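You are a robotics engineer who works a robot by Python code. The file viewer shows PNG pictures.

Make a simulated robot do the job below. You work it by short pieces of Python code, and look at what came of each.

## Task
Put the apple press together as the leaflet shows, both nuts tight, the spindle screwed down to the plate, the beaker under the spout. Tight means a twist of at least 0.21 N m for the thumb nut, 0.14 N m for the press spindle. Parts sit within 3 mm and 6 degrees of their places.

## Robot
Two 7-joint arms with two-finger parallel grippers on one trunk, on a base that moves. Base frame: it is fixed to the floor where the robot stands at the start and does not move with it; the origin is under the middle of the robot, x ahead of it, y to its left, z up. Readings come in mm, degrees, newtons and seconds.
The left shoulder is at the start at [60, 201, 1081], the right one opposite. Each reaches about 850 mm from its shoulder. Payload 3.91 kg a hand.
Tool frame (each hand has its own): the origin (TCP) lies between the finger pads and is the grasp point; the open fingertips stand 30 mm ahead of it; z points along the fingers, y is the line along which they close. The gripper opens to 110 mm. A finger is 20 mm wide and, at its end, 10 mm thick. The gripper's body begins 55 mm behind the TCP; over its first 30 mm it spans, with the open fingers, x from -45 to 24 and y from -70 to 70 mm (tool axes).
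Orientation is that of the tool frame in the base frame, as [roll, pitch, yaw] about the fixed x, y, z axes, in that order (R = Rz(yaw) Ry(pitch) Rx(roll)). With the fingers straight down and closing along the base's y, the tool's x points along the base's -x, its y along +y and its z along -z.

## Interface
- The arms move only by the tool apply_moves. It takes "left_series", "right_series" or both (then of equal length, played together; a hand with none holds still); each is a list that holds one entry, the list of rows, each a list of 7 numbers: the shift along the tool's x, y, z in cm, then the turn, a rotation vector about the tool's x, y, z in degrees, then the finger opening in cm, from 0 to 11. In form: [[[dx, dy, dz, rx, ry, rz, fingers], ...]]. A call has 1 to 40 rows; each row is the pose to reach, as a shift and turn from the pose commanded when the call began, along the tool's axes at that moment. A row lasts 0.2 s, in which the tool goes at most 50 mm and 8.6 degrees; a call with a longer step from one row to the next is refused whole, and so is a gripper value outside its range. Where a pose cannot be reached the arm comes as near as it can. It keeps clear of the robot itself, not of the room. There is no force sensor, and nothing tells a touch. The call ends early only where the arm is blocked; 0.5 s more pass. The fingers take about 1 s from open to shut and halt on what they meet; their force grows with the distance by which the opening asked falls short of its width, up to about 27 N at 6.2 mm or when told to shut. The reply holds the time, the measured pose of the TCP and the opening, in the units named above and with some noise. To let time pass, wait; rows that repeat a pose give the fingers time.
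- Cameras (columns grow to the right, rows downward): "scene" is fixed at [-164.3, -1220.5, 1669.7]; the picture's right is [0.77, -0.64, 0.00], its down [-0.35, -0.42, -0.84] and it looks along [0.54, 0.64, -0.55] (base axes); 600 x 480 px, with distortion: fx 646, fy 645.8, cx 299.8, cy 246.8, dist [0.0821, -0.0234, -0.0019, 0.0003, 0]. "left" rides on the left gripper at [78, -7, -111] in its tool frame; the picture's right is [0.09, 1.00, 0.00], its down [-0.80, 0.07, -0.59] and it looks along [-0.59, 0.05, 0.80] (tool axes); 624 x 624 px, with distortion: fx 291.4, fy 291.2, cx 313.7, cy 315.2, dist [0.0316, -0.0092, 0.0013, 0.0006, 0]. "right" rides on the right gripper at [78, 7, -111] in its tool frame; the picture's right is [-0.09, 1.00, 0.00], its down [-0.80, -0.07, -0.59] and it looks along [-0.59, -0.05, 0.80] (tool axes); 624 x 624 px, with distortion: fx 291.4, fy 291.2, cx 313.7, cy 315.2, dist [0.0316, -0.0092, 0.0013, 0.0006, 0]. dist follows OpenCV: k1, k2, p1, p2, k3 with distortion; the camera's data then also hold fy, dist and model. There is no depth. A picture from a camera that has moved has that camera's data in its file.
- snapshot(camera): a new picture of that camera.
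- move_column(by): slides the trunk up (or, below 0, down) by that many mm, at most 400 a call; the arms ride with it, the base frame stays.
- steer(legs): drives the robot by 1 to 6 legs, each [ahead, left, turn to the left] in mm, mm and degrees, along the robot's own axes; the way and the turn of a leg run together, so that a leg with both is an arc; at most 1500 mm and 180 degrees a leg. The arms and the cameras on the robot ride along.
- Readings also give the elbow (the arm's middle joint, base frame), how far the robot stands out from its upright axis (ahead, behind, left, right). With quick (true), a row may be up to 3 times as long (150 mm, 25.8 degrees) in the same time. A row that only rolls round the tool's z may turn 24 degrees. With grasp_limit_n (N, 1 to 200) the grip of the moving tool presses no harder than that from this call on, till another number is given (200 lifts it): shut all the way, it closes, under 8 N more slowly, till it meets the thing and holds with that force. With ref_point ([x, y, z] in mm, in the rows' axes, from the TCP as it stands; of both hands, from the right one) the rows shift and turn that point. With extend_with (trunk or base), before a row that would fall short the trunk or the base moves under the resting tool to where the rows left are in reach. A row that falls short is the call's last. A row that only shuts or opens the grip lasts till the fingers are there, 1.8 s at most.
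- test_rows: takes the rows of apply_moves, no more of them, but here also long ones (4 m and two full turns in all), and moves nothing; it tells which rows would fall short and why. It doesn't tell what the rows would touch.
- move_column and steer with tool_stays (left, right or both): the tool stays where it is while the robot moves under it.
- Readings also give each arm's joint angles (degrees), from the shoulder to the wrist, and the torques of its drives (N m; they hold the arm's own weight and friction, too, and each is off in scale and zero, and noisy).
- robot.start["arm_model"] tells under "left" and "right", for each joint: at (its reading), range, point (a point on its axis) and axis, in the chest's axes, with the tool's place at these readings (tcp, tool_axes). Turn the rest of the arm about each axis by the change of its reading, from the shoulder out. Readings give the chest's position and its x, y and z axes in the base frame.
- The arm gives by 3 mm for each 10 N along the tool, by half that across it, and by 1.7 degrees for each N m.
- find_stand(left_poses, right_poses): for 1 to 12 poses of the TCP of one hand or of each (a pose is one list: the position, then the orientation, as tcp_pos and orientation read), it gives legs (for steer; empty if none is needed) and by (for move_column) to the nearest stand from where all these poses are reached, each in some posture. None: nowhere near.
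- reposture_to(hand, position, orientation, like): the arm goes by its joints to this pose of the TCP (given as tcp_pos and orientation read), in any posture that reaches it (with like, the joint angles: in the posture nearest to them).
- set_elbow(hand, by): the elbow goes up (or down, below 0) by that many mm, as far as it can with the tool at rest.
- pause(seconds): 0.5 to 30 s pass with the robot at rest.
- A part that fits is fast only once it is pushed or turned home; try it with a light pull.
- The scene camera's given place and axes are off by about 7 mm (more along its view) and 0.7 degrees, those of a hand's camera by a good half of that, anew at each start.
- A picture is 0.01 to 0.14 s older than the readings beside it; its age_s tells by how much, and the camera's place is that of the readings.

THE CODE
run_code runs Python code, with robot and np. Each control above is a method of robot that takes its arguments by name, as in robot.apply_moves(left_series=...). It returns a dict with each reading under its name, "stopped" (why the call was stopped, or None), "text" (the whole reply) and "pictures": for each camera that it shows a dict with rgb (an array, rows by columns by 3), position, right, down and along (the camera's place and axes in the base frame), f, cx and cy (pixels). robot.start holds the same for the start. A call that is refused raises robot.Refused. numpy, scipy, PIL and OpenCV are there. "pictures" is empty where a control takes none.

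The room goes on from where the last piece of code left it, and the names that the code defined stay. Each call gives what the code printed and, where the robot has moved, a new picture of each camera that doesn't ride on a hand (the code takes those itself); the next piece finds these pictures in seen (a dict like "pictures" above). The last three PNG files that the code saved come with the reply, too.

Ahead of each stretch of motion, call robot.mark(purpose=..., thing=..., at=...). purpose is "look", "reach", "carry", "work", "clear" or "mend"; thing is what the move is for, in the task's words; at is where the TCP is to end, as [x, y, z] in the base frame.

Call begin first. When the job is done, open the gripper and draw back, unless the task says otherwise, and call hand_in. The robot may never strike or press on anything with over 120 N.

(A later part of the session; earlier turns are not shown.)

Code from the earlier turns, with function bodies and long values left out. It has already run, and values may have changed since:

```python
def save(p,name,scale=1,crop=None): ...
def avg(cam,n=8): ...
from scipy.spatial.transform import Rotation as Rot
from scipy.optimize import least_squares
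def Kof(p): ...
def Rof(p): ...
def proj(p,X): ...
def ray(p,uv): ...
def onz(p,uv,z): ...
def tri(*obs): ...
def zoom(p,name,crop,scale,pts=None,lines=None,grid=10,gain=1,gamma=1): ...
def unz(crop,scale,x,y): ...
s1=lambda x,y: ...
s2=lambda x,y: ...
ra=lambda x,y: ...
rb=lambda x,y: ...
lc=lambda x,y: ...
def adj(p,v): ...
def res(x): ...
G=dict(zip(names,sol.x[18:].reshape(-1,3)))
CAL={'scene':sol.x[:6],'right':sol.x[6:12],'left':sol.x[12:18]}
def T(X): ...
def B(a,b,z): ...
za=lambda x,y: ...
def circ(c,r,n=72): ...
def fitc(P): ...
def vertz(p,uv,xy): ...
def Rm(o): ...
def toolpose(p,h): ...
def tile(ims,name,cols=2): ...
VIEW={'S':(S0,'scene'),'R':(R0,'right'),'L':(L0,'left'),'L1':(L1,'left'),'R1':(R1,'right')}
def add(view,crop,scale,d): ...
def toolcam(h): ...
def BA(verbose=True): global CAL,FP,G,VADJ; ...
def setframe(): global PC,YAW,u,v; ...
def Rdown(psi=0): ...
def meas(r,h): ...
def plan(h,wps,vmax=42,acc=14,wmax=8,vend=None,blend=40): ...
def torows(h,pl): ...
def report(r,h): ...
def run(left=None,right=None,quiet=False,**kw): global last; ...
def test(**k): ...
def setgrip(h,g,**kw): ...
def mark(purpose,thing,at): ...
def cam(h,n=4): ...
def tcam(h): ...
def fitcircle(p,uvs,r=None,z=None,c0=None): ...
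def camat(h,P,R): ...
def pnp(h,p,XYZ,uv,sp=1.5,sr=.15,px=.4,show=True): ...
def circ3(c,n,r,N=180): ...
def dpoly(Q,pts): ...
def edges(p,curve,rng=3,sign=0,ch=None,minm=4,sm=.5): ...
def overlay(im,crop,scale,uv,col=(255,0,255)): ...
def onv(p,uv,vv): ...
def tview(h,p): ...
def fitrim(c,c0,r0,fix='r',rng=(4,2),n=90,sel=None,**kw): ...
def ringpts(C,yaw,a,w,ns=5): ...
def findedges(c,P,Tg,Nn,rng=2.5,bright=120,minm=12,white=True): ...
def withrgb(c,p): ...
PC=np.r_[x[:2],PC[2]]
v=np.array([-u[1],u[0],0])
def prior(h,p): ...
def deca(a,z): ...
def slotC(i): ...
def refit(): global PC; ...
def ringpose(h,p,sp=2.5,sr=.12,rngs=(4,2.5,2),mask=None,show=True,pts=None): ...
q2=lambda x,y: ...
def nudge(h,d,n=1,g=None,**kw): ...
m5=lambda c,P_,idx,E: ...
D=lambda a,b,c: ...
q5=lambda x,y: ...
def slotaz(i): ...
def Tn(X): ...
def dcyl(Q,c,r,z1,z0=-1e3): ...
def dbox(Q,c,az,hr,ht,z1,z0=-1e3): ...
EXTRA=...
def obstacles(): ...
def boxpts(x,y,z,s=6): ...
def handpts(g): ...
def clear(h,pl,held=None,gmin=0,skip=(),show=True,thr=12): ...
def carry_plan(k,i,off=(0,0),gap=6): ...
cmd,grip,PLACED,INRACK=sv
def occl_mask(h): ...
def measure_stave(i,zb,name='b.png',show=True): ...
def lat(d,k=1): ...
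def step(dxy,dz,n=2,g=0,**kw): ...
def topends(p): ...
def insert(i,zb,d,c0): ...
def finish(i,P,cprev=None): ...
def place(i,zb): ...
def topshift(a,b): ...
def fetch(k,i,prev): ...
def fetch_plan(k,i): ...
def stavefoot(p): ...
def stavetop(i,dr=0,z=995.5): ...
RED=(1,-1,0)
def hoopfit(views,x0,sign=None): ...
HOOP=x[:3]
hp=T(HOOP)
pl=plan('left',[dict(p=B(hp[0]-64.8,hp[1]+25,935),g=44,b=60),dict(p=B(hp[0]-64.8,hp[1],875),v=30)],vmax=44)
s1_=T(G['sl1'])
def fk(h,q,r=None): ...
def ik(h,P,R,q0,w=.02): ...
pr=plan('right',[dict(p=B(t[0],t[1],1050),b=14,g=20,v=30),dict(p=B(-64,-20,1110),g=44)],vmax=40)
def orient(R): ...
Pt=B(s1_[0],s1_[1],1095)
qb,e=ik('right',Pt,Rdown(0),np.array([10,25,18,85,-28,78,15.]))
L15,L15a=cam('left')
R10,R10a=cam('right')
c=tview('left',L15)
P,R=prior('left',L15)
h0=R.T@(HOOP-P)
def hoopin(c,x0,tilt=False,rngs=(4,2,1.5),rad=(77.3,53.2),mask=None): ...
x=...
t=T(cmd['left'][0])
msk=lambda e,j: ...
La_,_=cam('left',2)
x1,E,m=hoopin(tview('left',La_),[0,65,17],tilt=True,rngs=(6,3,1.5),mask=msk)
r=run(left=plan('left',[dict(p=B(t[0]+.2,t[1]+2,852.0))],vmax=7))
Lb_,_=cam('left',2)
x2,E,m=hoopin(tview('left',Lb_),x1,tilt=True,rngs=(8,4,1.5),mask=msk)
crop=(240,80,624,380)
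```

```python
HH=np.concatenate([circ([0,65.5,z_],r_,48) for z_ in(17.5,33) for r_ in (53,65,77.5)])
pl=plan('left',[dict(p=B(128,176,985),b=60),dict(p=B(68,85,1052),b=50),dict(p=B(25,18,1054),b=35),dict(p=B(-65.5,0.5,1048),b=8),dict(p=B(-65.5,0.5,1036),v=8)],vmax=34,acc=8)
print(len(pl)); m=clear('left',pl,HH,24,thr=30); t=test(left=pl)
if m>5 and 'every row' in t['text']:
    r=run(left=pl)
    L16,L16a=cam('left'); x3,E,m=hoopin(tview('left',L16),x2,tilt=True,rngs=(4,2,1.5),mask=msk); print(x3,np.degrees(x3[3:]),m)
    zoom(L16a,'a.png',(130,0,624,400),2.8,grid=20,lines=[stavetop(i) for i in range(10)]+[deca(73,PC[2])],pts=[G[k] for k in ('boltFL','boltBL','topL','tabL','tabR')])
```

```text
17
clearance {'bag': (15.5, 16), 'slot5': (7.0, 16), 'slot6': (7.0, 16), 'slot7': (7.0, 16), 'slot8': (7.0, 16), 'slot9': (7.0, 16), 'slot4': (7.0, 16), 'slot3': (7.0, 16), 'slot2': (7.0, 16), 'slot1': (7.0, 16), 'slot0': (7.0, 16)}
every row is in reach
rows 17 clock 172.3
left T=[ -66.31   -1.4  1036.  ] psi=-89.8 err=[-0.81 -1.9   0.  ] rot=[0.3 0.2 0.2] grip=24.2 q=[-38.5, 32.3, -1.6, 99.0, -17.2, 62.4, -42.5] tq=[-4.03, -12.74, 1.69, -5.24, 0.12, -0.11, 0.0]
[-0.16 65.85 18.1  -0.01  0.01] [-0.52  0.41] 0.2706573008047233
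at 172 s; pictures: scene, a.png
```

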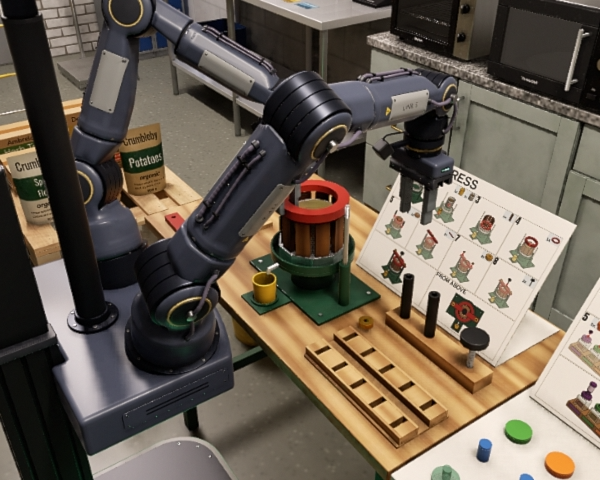

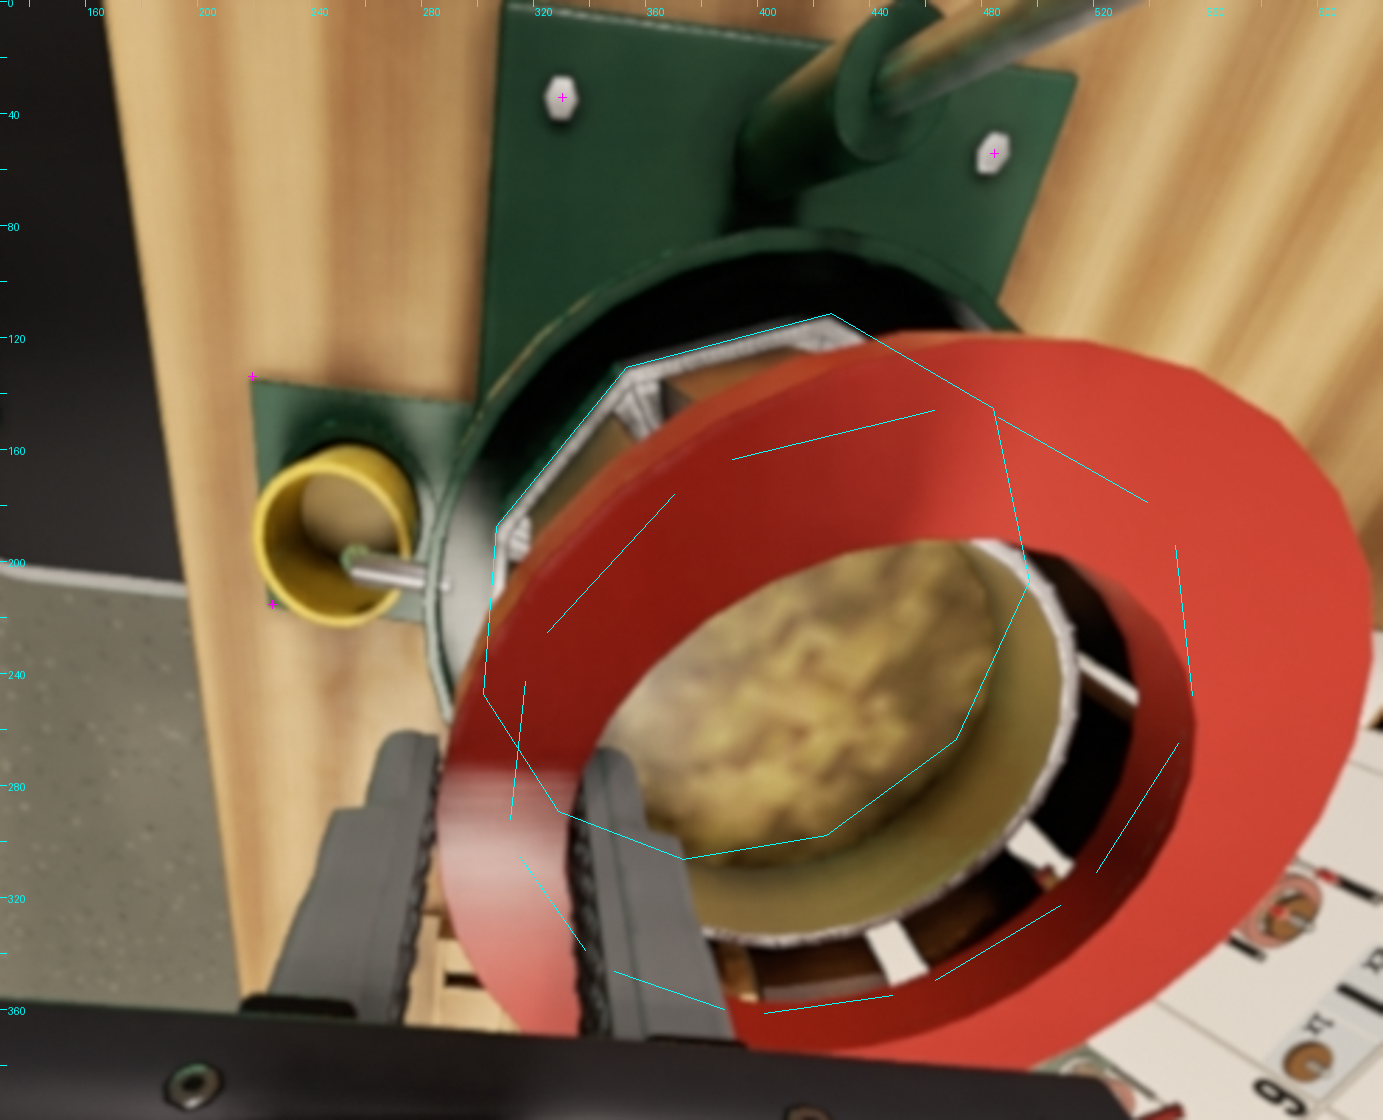

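```python
q=lambda x,y:unz((130,0),2.8,x,y)
lm=[(G['boltFL'],q(561.5,98)),(G['boltBL'],q(992.5,152.5)),(G['tabL'],q(250,378))]
mk16=lambda c,P_,idx,E:(idx[:,1]==3)&np.isin(idx[:,0],[8,9])
P,R,c16,E=ringpose('left',L16,rngs=(3,2),mask=mk16,pts=lm)
print('hoop centre',T(P+R@x3[:3]),'normal',Tn(PC+R@np.array([x3[3],x3[4],1])*57.3)[0][:2])
xb,e,m=fitrim(c16,B(0,0,986.5),51.2,fix='rz',rng=(3,2),sel=lambda e:(e[:,0]>395)&(e[:,1]>200)&(e[:,0]<518)&(e[:,1]<342)); print('bag',T(xb[:3]),m,len(e))
S4=avg('scene',8); S4a=adj(S4,CAL['scene'])
hc=P+R@x3[:3]
zoom(S4a,'a.png',(265,165,365,275),9,lines=[circ(hc,77.3),circ(hc,53.2),deca(73,PC[2])])
crop=(330,170,570,380); overlay(zoom(c16,None,crop,5,lines=[circ(xb[:3],51.2)],gamma=.7),crop,5,e).save('b.png')
```

```text
ringpose [ -65.89   -1.02 1035.34] minus cmd [-0.39 -1.52 -0.66] rot [0.24 0.1  0.17] n 10 med 0.04 bloom 0.64
hoop centre [  -0.07   -0.9  1017.12] normal [ 0.31 -0.28]
bag [ -0.59   0.19 986.5 ] 0.3437874236249039 38
at 172 s; pictures: a.png, b.png
```

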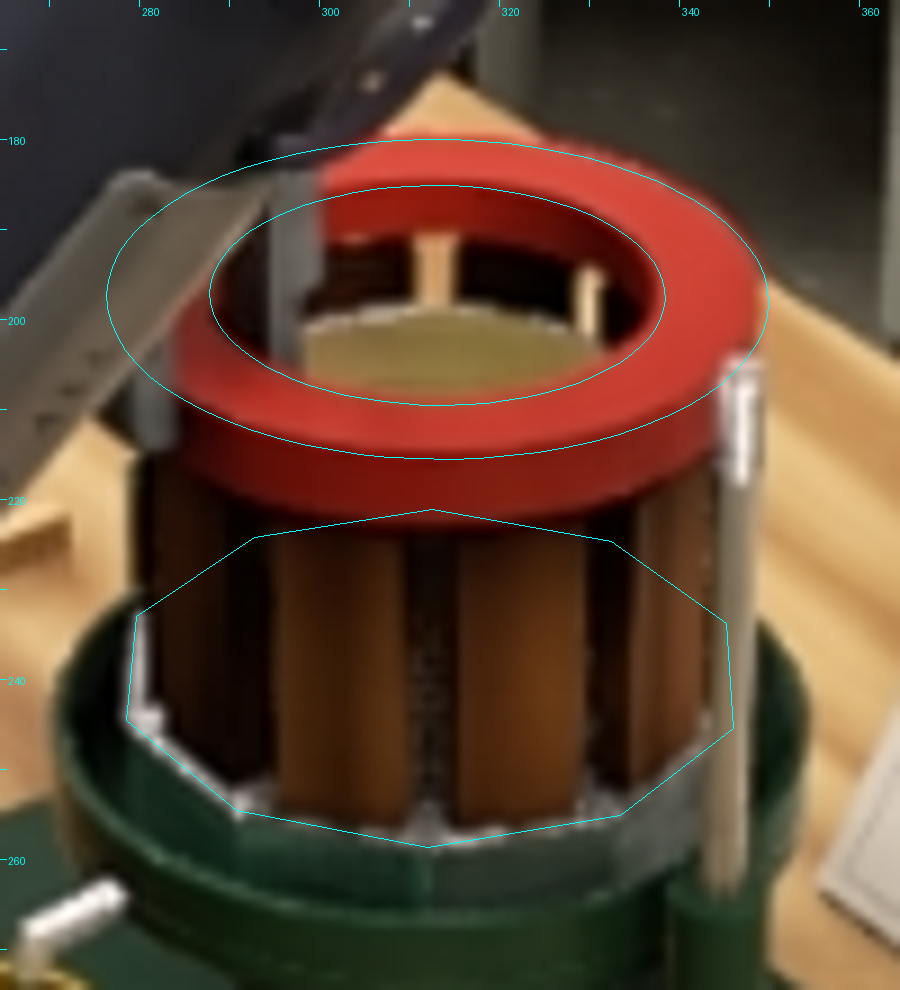

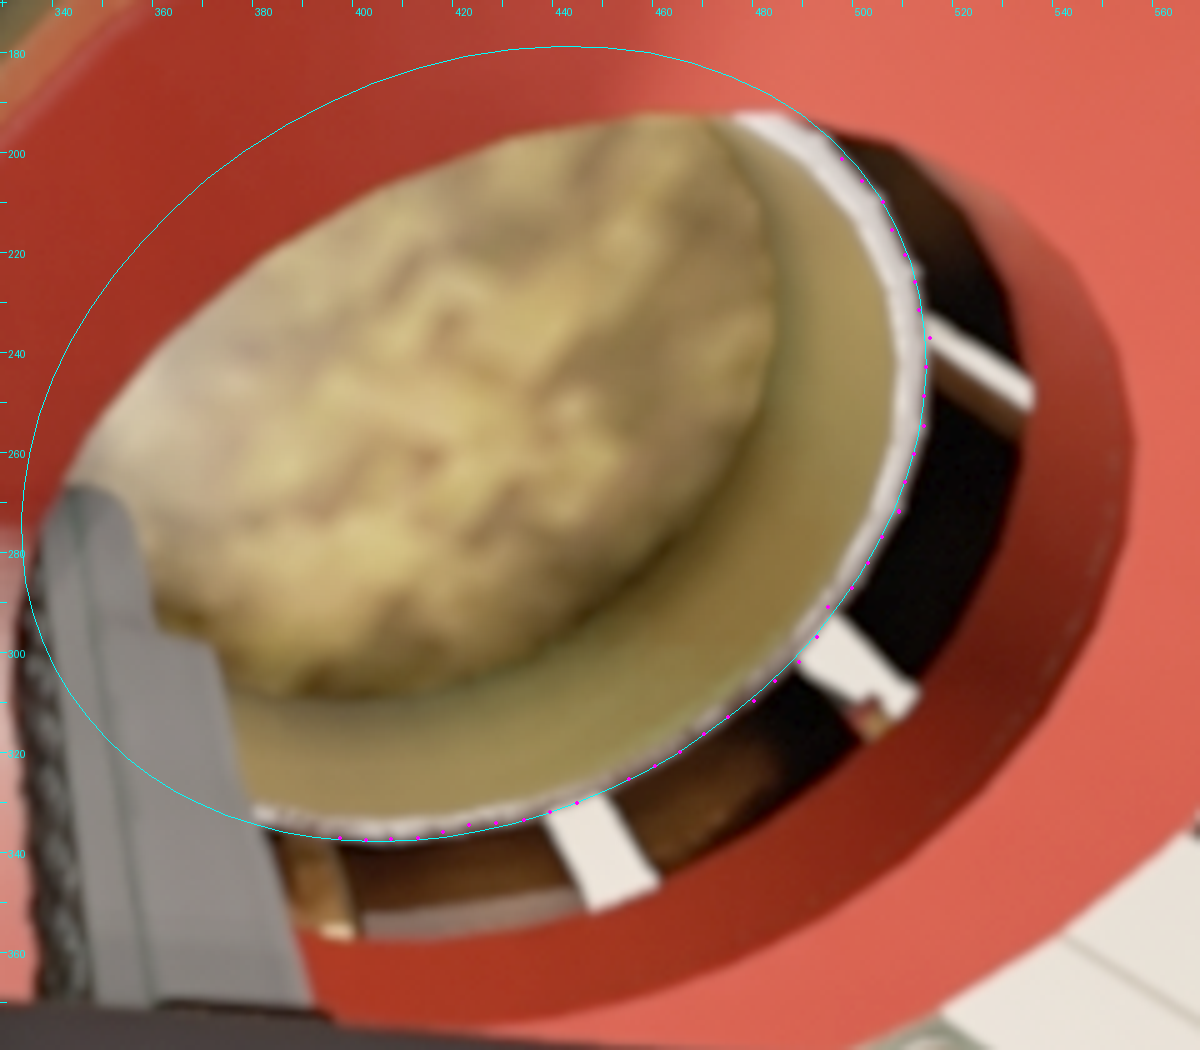

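```python
def stepH(h,dxy,dz,n=2,g=None,**kw):
    P0,R0_=cmd[h]; g=grip[h] if g is None else g
    rows=[(P0+dxy+np.array([0,0,dz*((j+1)/n)**(1.4 if np.linalg.norm(dxy)>.3 else 1)]),R0_,g) for j in range(n)]
    return run(**{h:rows},**kw)
def blob(p,uv,rad=9):
    x0,y0=int(round(uv[0])),int(round(uv[1])); w=p['rgb'][y0-rad:y0+rad+1,x0-rad:x0+rad+1].astype(float).min(2); t=(np.percentile(w,97)+np.percentile(w,15))/2
    m=np.clip((w-t)/15+.5,0,1); ys,xs=np.mgrid[-rad:rad+1,-rad:rad+1]; return np.array([x0+(m*xs).sum()/m.sum(),y0+(m*ys).sum()/m.sum()])
def bolts(h,p,names,rad=11):
    c=camat(h,*prior(h,p)); out=[]
    for k in names:
        uv=proj(c,G[k])[0]
        if rad+3<uv[0]<620-rad and rad+3<uv[1]<350: out.append((G[k],blob(p,blob(p,uv,rad),rad)))
    return out
r=stepH('left',.5*v,-12,4)
def hoopstate():
    p,pa=cam('left',3); x,E,m=hoopin(tview('left',p),x3,tilt=True,rngs=(6,3,1.5),mask=msk)
    P,R,c,E2=ringpose('left',p,rngs=(3,2),mask=mk16,pts=bolts('left',p,['boltFL','boltBL']))
    print('in hand',x[:3],np.degrees(x[3:]),round(m,2),'centre',T(P+R@x[:3]))
    crop=(200,60,624,380); overlay(zoom(c,None,crop,3),crop,3,E).save('a.png'); return x,P,R,c
x4,P,R,c=hoopstate()
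```

```text
rows 4 clock 173.3
left T=[ -64.74   -1.12 1024.5 ] psi=-89.8 err=[ 0.76 -2.12  0.5 ] rot=[0.3 0.2 0.2] grip=24.2 q=[-38.1, 33.3, -1.7, 99.9, -17.5, 60.4, -42.3] tq=[-3.89, -12.35, 1.84, -4.88, 0.06, -0.14, 0.06]
ringpose [ -65.27   -1.01 1024.5 ] minus cmd [ 0.23 -2.01  0.5 ] rot [0.25 0.18 0.3 ] n 10 med 0.15 bloom 1.34
in hand [-0.04 65.69 17.76] [-0.56  0.18] 0.23 centre [   0.36   -0.63 1006.54]
at 173 s; pictures: scene, a.png
```

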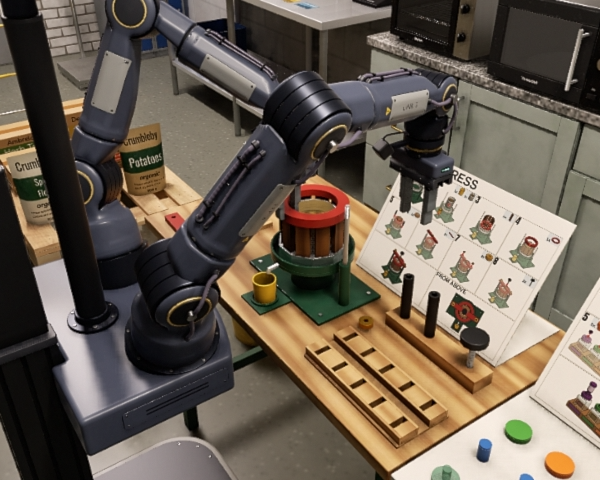

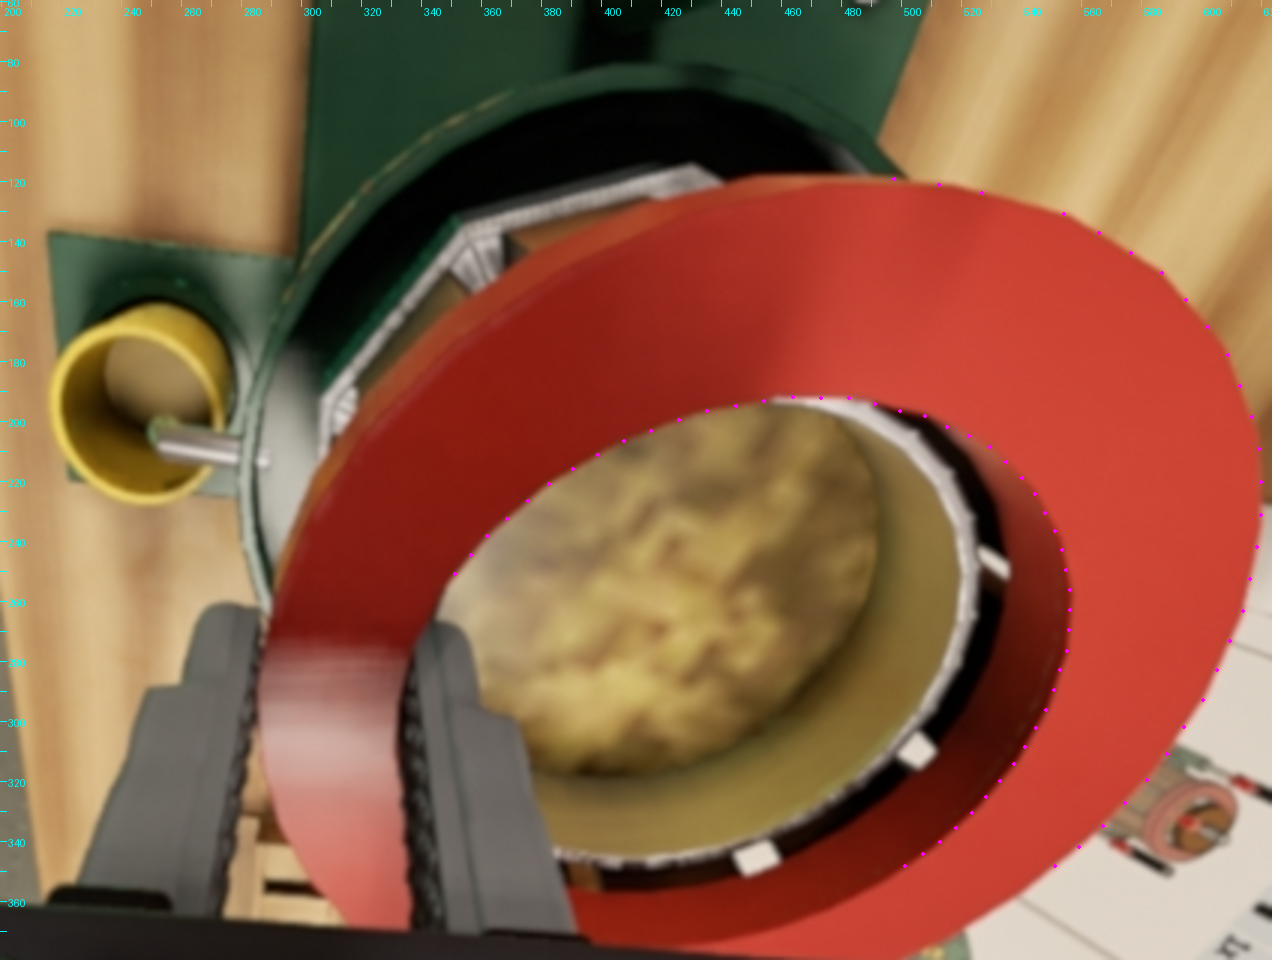

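```python
r=stepH('left',np.zeros(3),-7.5,3)
x4,P,R,c=hoopstate()
```

```text
rows 3 clock 174.4
left T=[ -64.64   -1.11 1017.2 ] psi=-89.8 err=[ 0.86 -2.11  0.7 ] rot=[0.2 0.1 0.2] grip=24.2 q=[-37.9, 33.9, -1.8, 100.4, -17.7, 59.2, -42.2] tq=[-4.48, -12.96, 1.63, -5.14, 0.09, -0.05, 0.02]
ringpose [ -65.05   -0.7  1017.63] minus cmd [ 0.45 -1.7   1.13] rot [0.15 0.14 0.28] n 8 med 0.05 bloom 0.91
in hand [-0.06 65.72 17.89] [-0.53  0.23] 0.25 centre [  0.62  -0.39 999.58]
at 174 s; pictures: scene, a.png
```

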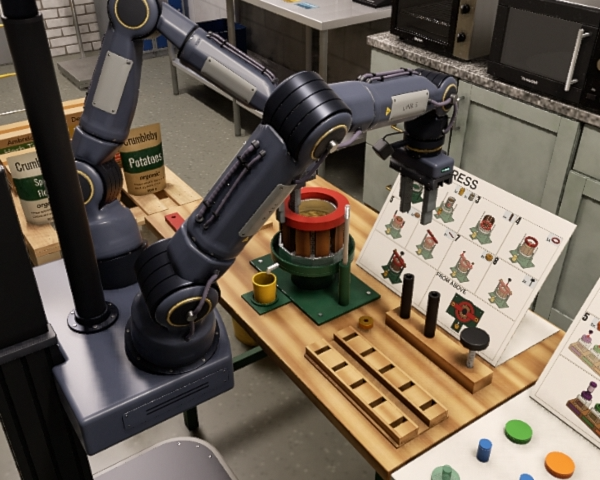

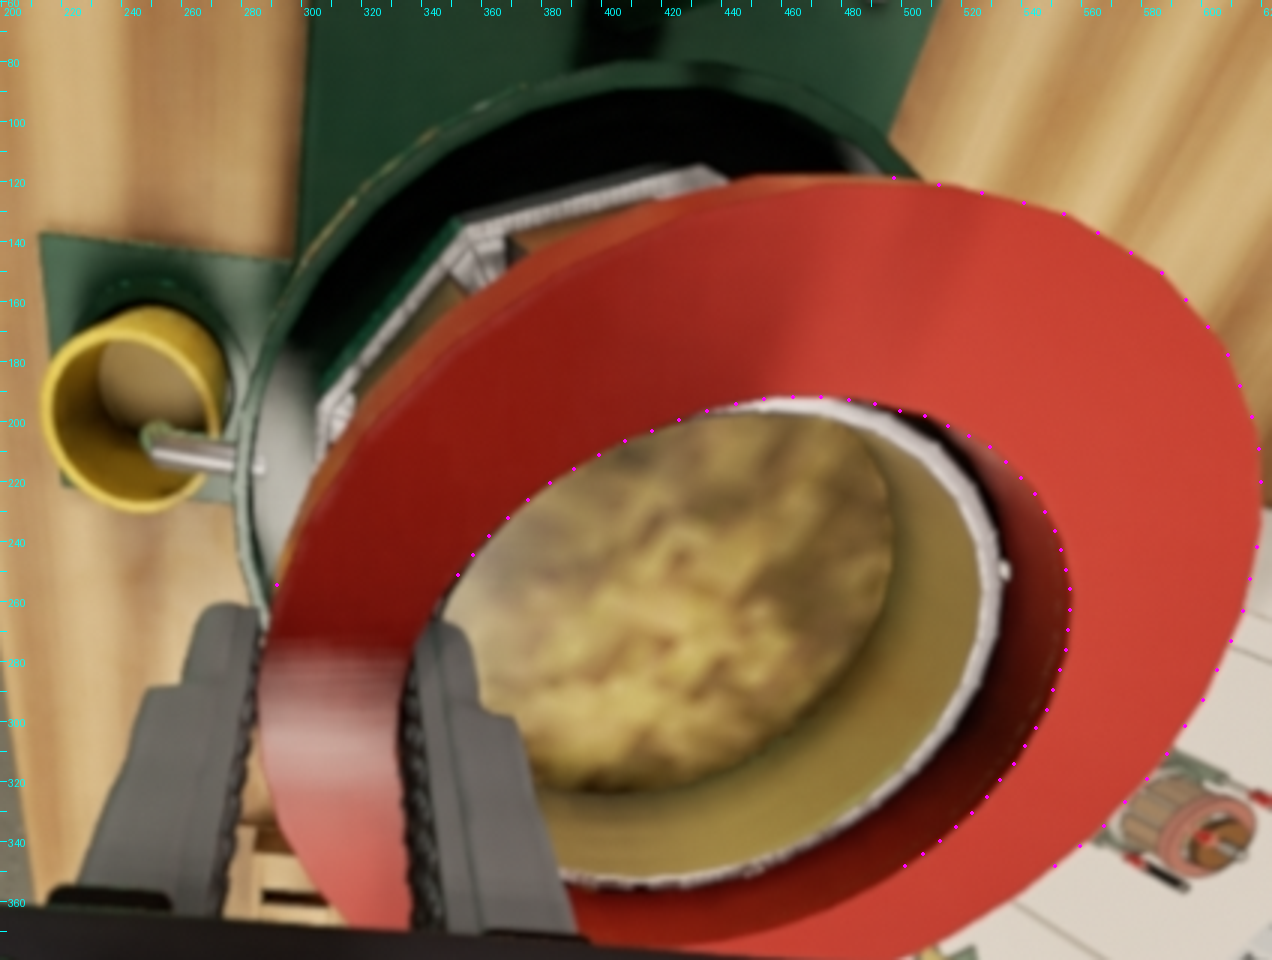

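```python
P0,R0_=cmd['left']
r=run(left=[(P0+[0,0,-1.3],R0_,0),(P0+[0,0,-1.3],R0_,36)])
x5,P,R,c=hoopstate()
```

```text
rows 2 clock 175.8
left T=[ -64.72    0.49 1016.2 ] psi=-89.8 err=[ 0.78 -0.51  1.  ] rot=[0.2 0.2 0.2] grip=36.2 q=[-37.7, 33.9, -1.8, 100.6, -17.8, 59.0, -42.4] tq=[-3.54, -11.82, 1.93, -4.18, 0.18, -0.03, -0.08]
ringpose [ -64.69    0.01 1016.24] minus cmd [ 0.81 -0.99  1.04] rot [0.19 0.12 0.31] n 9 med 0.11 bloom 1.16
in hand [-0.98 65.61 19.51] [-0.61  0.45] 0.22 centre [  0.88  -0.54 996.58]
at 176 s; pictures: scene, a.png
```

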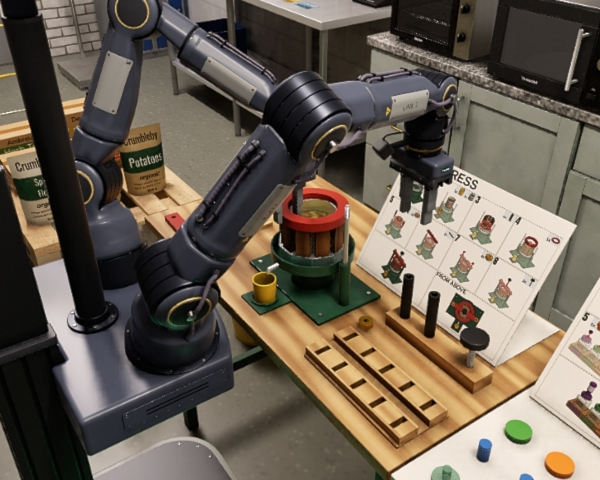

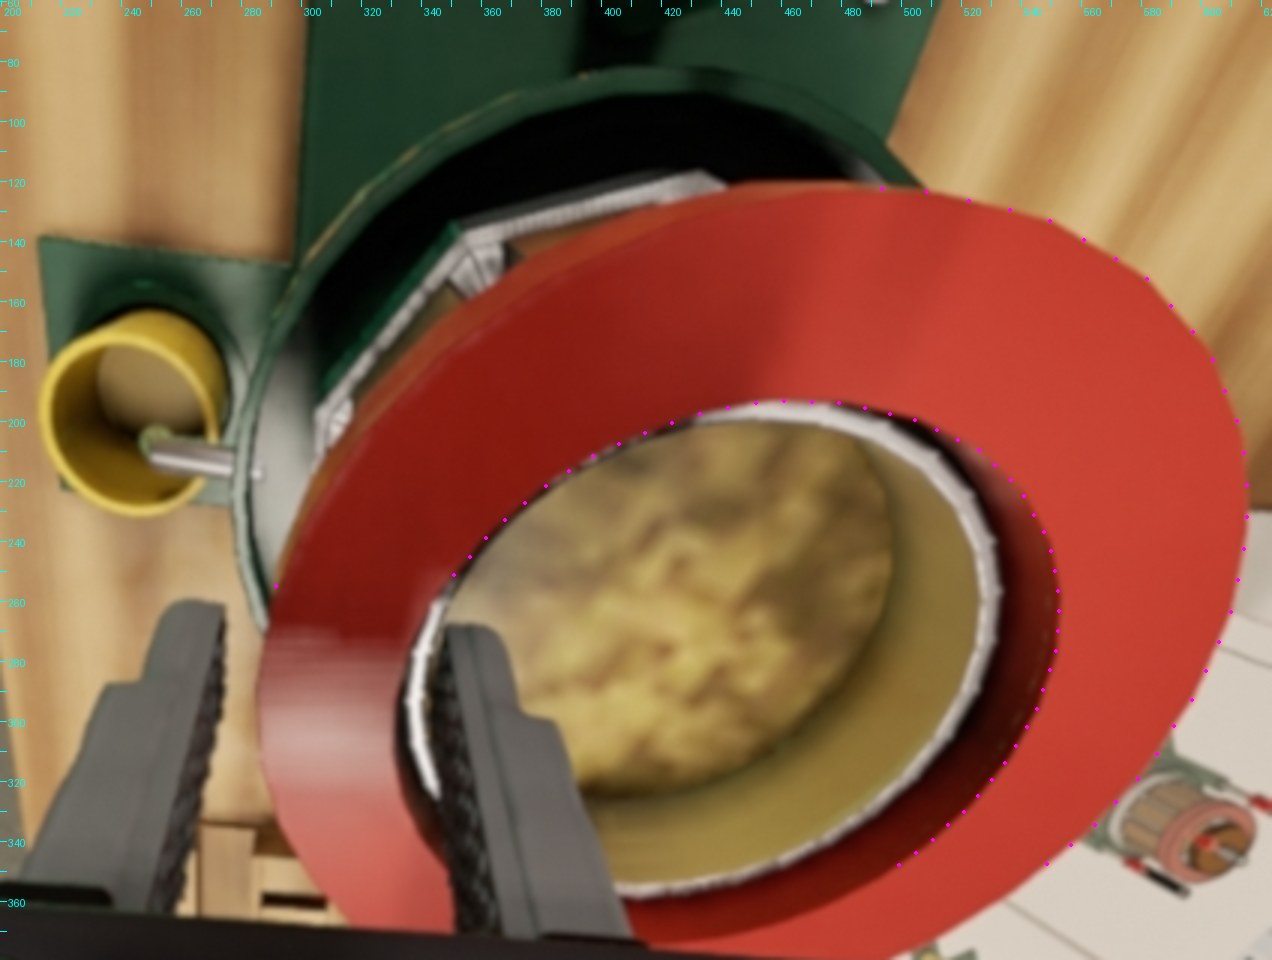

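```python
EXTRA['hoop']=lambda Q:np.maximum(dcyl(Q,(0,0),78,997.5,977),53-np.linalg.norm(Q[:,:2],axis=1))
VIEW['R10']=(R10,'right'); add('R10',(0,0),2.2,{'sl1':(690.5,458),'sl2':(527,473),'nutR':(773,254),'boltFR':(941.5,59),'boltBR':(906.5,386),'topR':(1278,277)})
kn=T(G['knob']); t=T(cmd['left'][0])
pl=plan('left',[dict(p=B(t[0],t[1],1052),b=14,v=30),dict(p=B(-80,160,1050),R=Rdown(-50),b=70,g=42),dict(p=B(kn[0],kn[1]-10,975),R=Rdown(0),b=50,g=46),dict(p=B(kn[0],kn[1],905))],vmax=46,wmax=8.3)
pr=plan('right',[dict(p=B(s1_[0]+.5,s1_[1],936.5),g=40)],vmax=36)
clear('left',pl,thr=25); clear('right',pr,thr=25); print(len(pl),len(pr))
pr=[(cmd['right'][0],cmd['right'][1],grip['right'])]*(len(pl)-len(pr))+pr
t=test(left=pl,right=pr)
mark("reach","sleeve",B(s1_[0],s1_[1],936.5))
r=run(left=pl,right=pr)
r=setgrip('right',0)
R11,R11a=cam('right'); L17,L17a=cam('left')
zoom(R11a,'a.png',(200,150,420,380),4,gamma=.7)
zoom(L17a,'b.png',(0,0,624,400),2.2,grid=20,pts=[G[k] for k in ['nutL','knob','boss','bhR','bhL']])
```

```text
clearance {'bag': (2.9, 0), 'slot9': (14.6, 0), 'slot1': (16.2, 0), 'slot0': (11.6, 0), 'hoop': (4.2, 0)}
clearance {'sl1': (10.0, 6), 'sl2': (23.1, 6)}
16 7
every row is in reach
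rows 16 clock 180.4
left T=[-48.17 398.41 904.9 ] psi=-0.2 err=[ 3.79  2.21 -0.1 ] rot=[ 0.1  0.2 -0.2] grip=46.4 q=[2.8, 29.3, -30.1, 105.8, -5.4, 38.6, -24.3] tq=[-4.76, -12.14, 0.51, -3.22, 0.11, 0.09, 0.04]
right T=[  59.84 -238.82  939.1 ] psi=0.1 err=[-0.64  1.14  2.6 ] rot=[-0.   0.2  0.1] grip=40.3 q=[11.2, 39.0, 13.0, 89.2, -34.2, 57.3, 18.6] tq=[-6.28, -21.47, 3.34, -4.32, 0.04, 0.05, 0.01]
rows 1 clock 181.4
right T=[  59.53 -238.75  937.9 ] psi=0.1 err=[-0.95  1.2   1.4 ] rot=[-0.   0.3  0.1] grip=20.7 q=[11.3, 39.0, 13.0, 89.3, -34.3, 57.2, 18.6] tq=[-6.47, -21.26, 3.3, -4.51, 0.03, 0.05, 0.02]
at 181 s; pictures: scene, a.png, b.png
```

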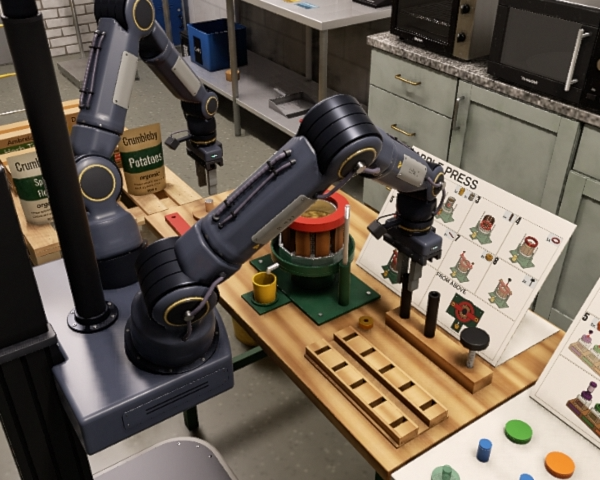

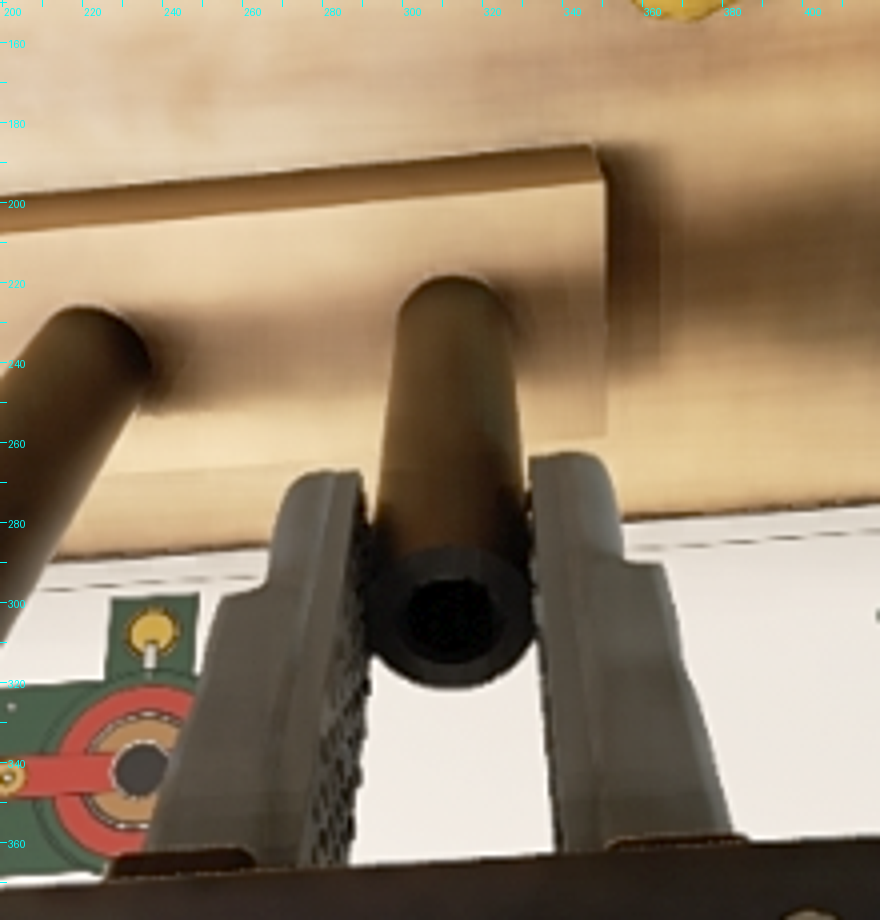

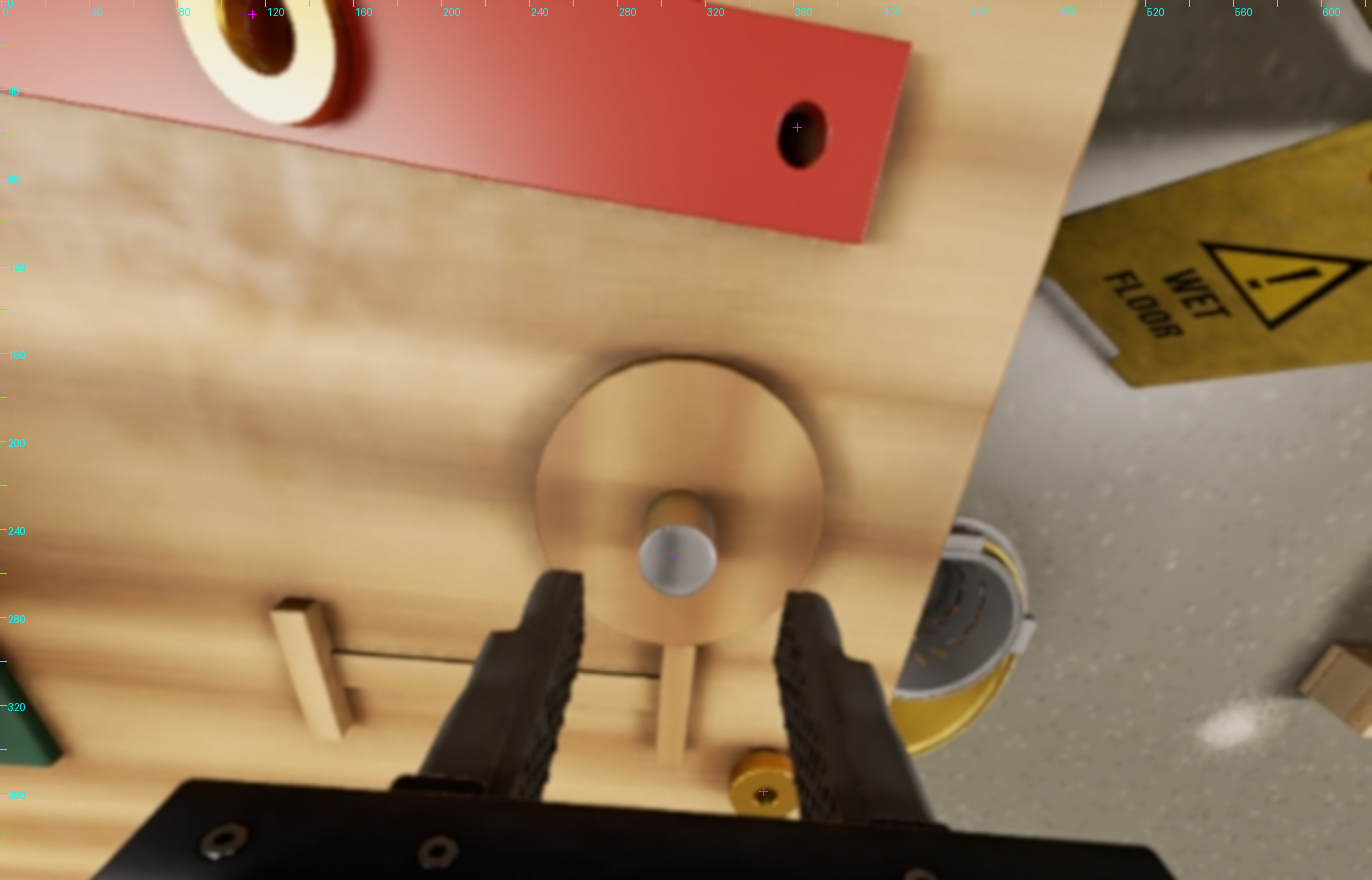

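```python
VIEW['L17']=(L17,'left'); add('L17',(0,0),2.2,{'knob':(678,560),'bhL':(802.5,134.5),'nutL':(766,795)})
tl=T(G['topL']); t=T(cmd['right'][0]); del EXTRA['sl1']; zg_sl=np.mean([939.1,937.9,936.5,toolpose(R11,'right')[0][2]]); print(zg_sl)
HS=np.concatenate([circ([0,0,z_],11,16) for z_ in np.arange(8,137,8)])
pr=plan('right',[dict(p=B(t[0],t[1],1060),b=70),dict(p=B(55,-120,1190),b=70),dict(p=B(tl[0]+2,tl[1],1205),b=10),dict(p=B(tl[0]+2,tl[1],1193),v=10)],vmax=46)
print(len(pr)); m=clear('right',pr,HS,21,thr=40); t=test(right=pr)
if m>4 and 'every row' in t['text']:
    mark("carry","sleeve",B(tl[0],tl[1],1030))
    r=run(right=pr)
    R12,R12a=cam('right'); S5=avg('scene',8); S5a=adj(S5,CAL['scene'])
    zoom(R12a,'a.png',(130,80,500,380),3.5,grid=20,gamma=.8,pts=[G[k] for k in ('topL','postL','boltFL','boltBL','topR','boltFR','boltBR','bhR')])
    P,R=prior('right',R12)
    zoom(S5a,'b.png',(250,80,330,200),9,pts=[P+R@np.array([0,0,z_]) for z_ in (8,100,110,120,130)]+[G['topL']],gamma=.7)
```

```text
938.0610626792566
15
clearance {'postR': (36.8, 7), 'postL': (6.8, 14), 'sl2': (33.1, 0)}
every row is in reach
rows 15 clock 185.4
right T=[   1.02  114.23 1192.4 ] psi=0.1 err=[ 0.11 -0.55 -0.6 ] rot=[-0.   0.3  0.1] grip=20.7 q=[-36.7, 49.3, 20.9, 48.1, -28.0, 100.7, 51.1] tq=[-5.55, -22.28, 2.06, -5.65, 0.03, 0.08, -0.03]
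at 185 s; pictures: scene, a.png, b.png
```

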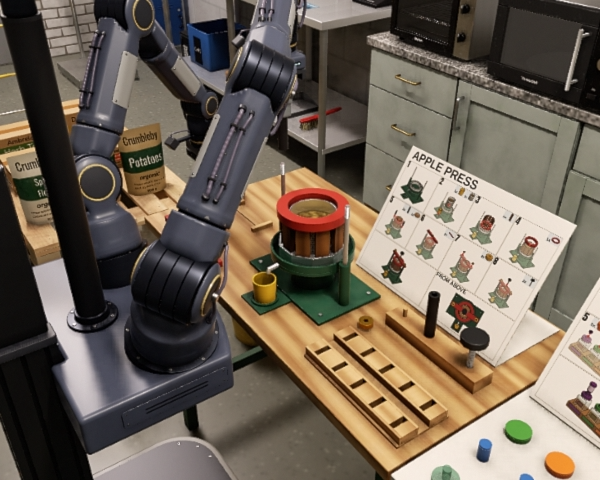

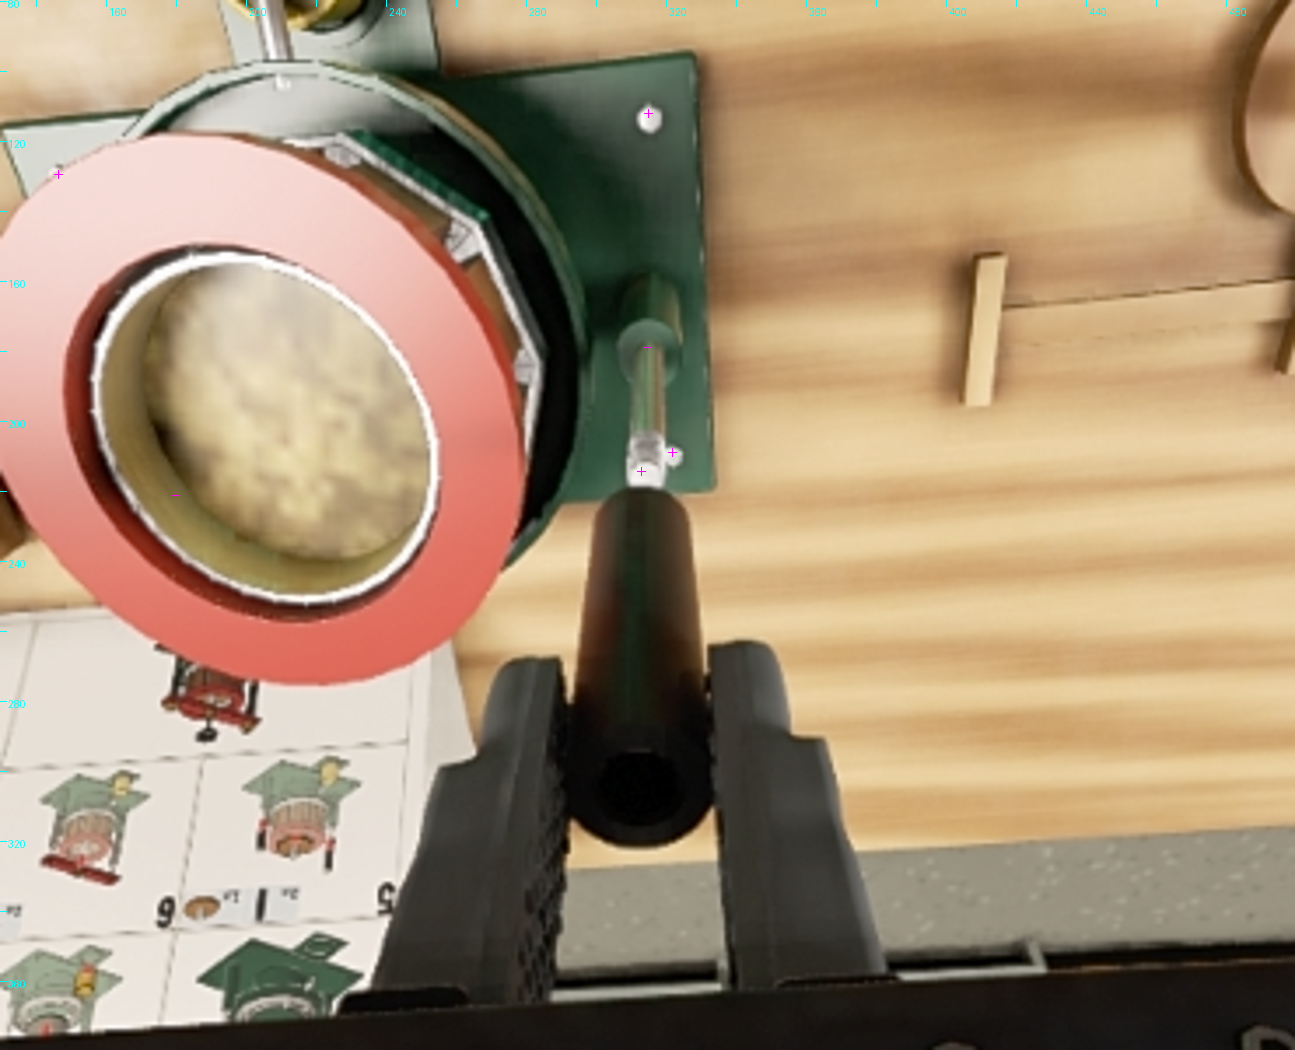

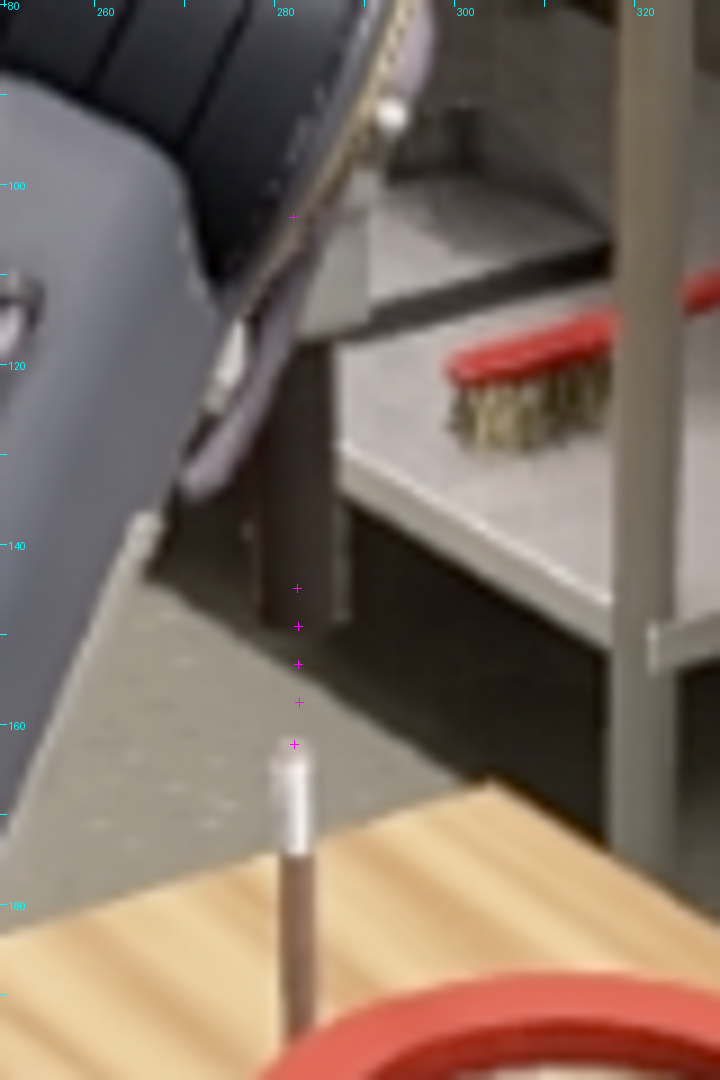

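```python
tc=tview('right',R12)
xs,e,m=fitrim(tview('right',R11),[-1.5,-.5,8.5],10.75,fix='z',rng=(2.5,1.5),n=48,sel=lambda e:(e[:,1]>311)); print(xs,m,len(e))
zt=prior('right',R12)[0][2]-1051.75; print(zt)
zoom(tc,'a.png',(290,185,340,245),18,gamma=.7,lines=[circ([xs[0],xs[1],111.5],10.75),circ([0,0,zt],4.5)])
zoom(tview('right',R11),'b.png',(280,205,345,330),9,gamma=.5,lines=[circ([xs[0],xs[1],111.5],10.75),circ(xs[:3],10.75),circ(xs[:3],6)])
```

```text
[-1.84 -0.03  8.5  10.79] 0.02532109745894282 18
140.71095618936283
at 185 s; pictures: a.png, b.png
```

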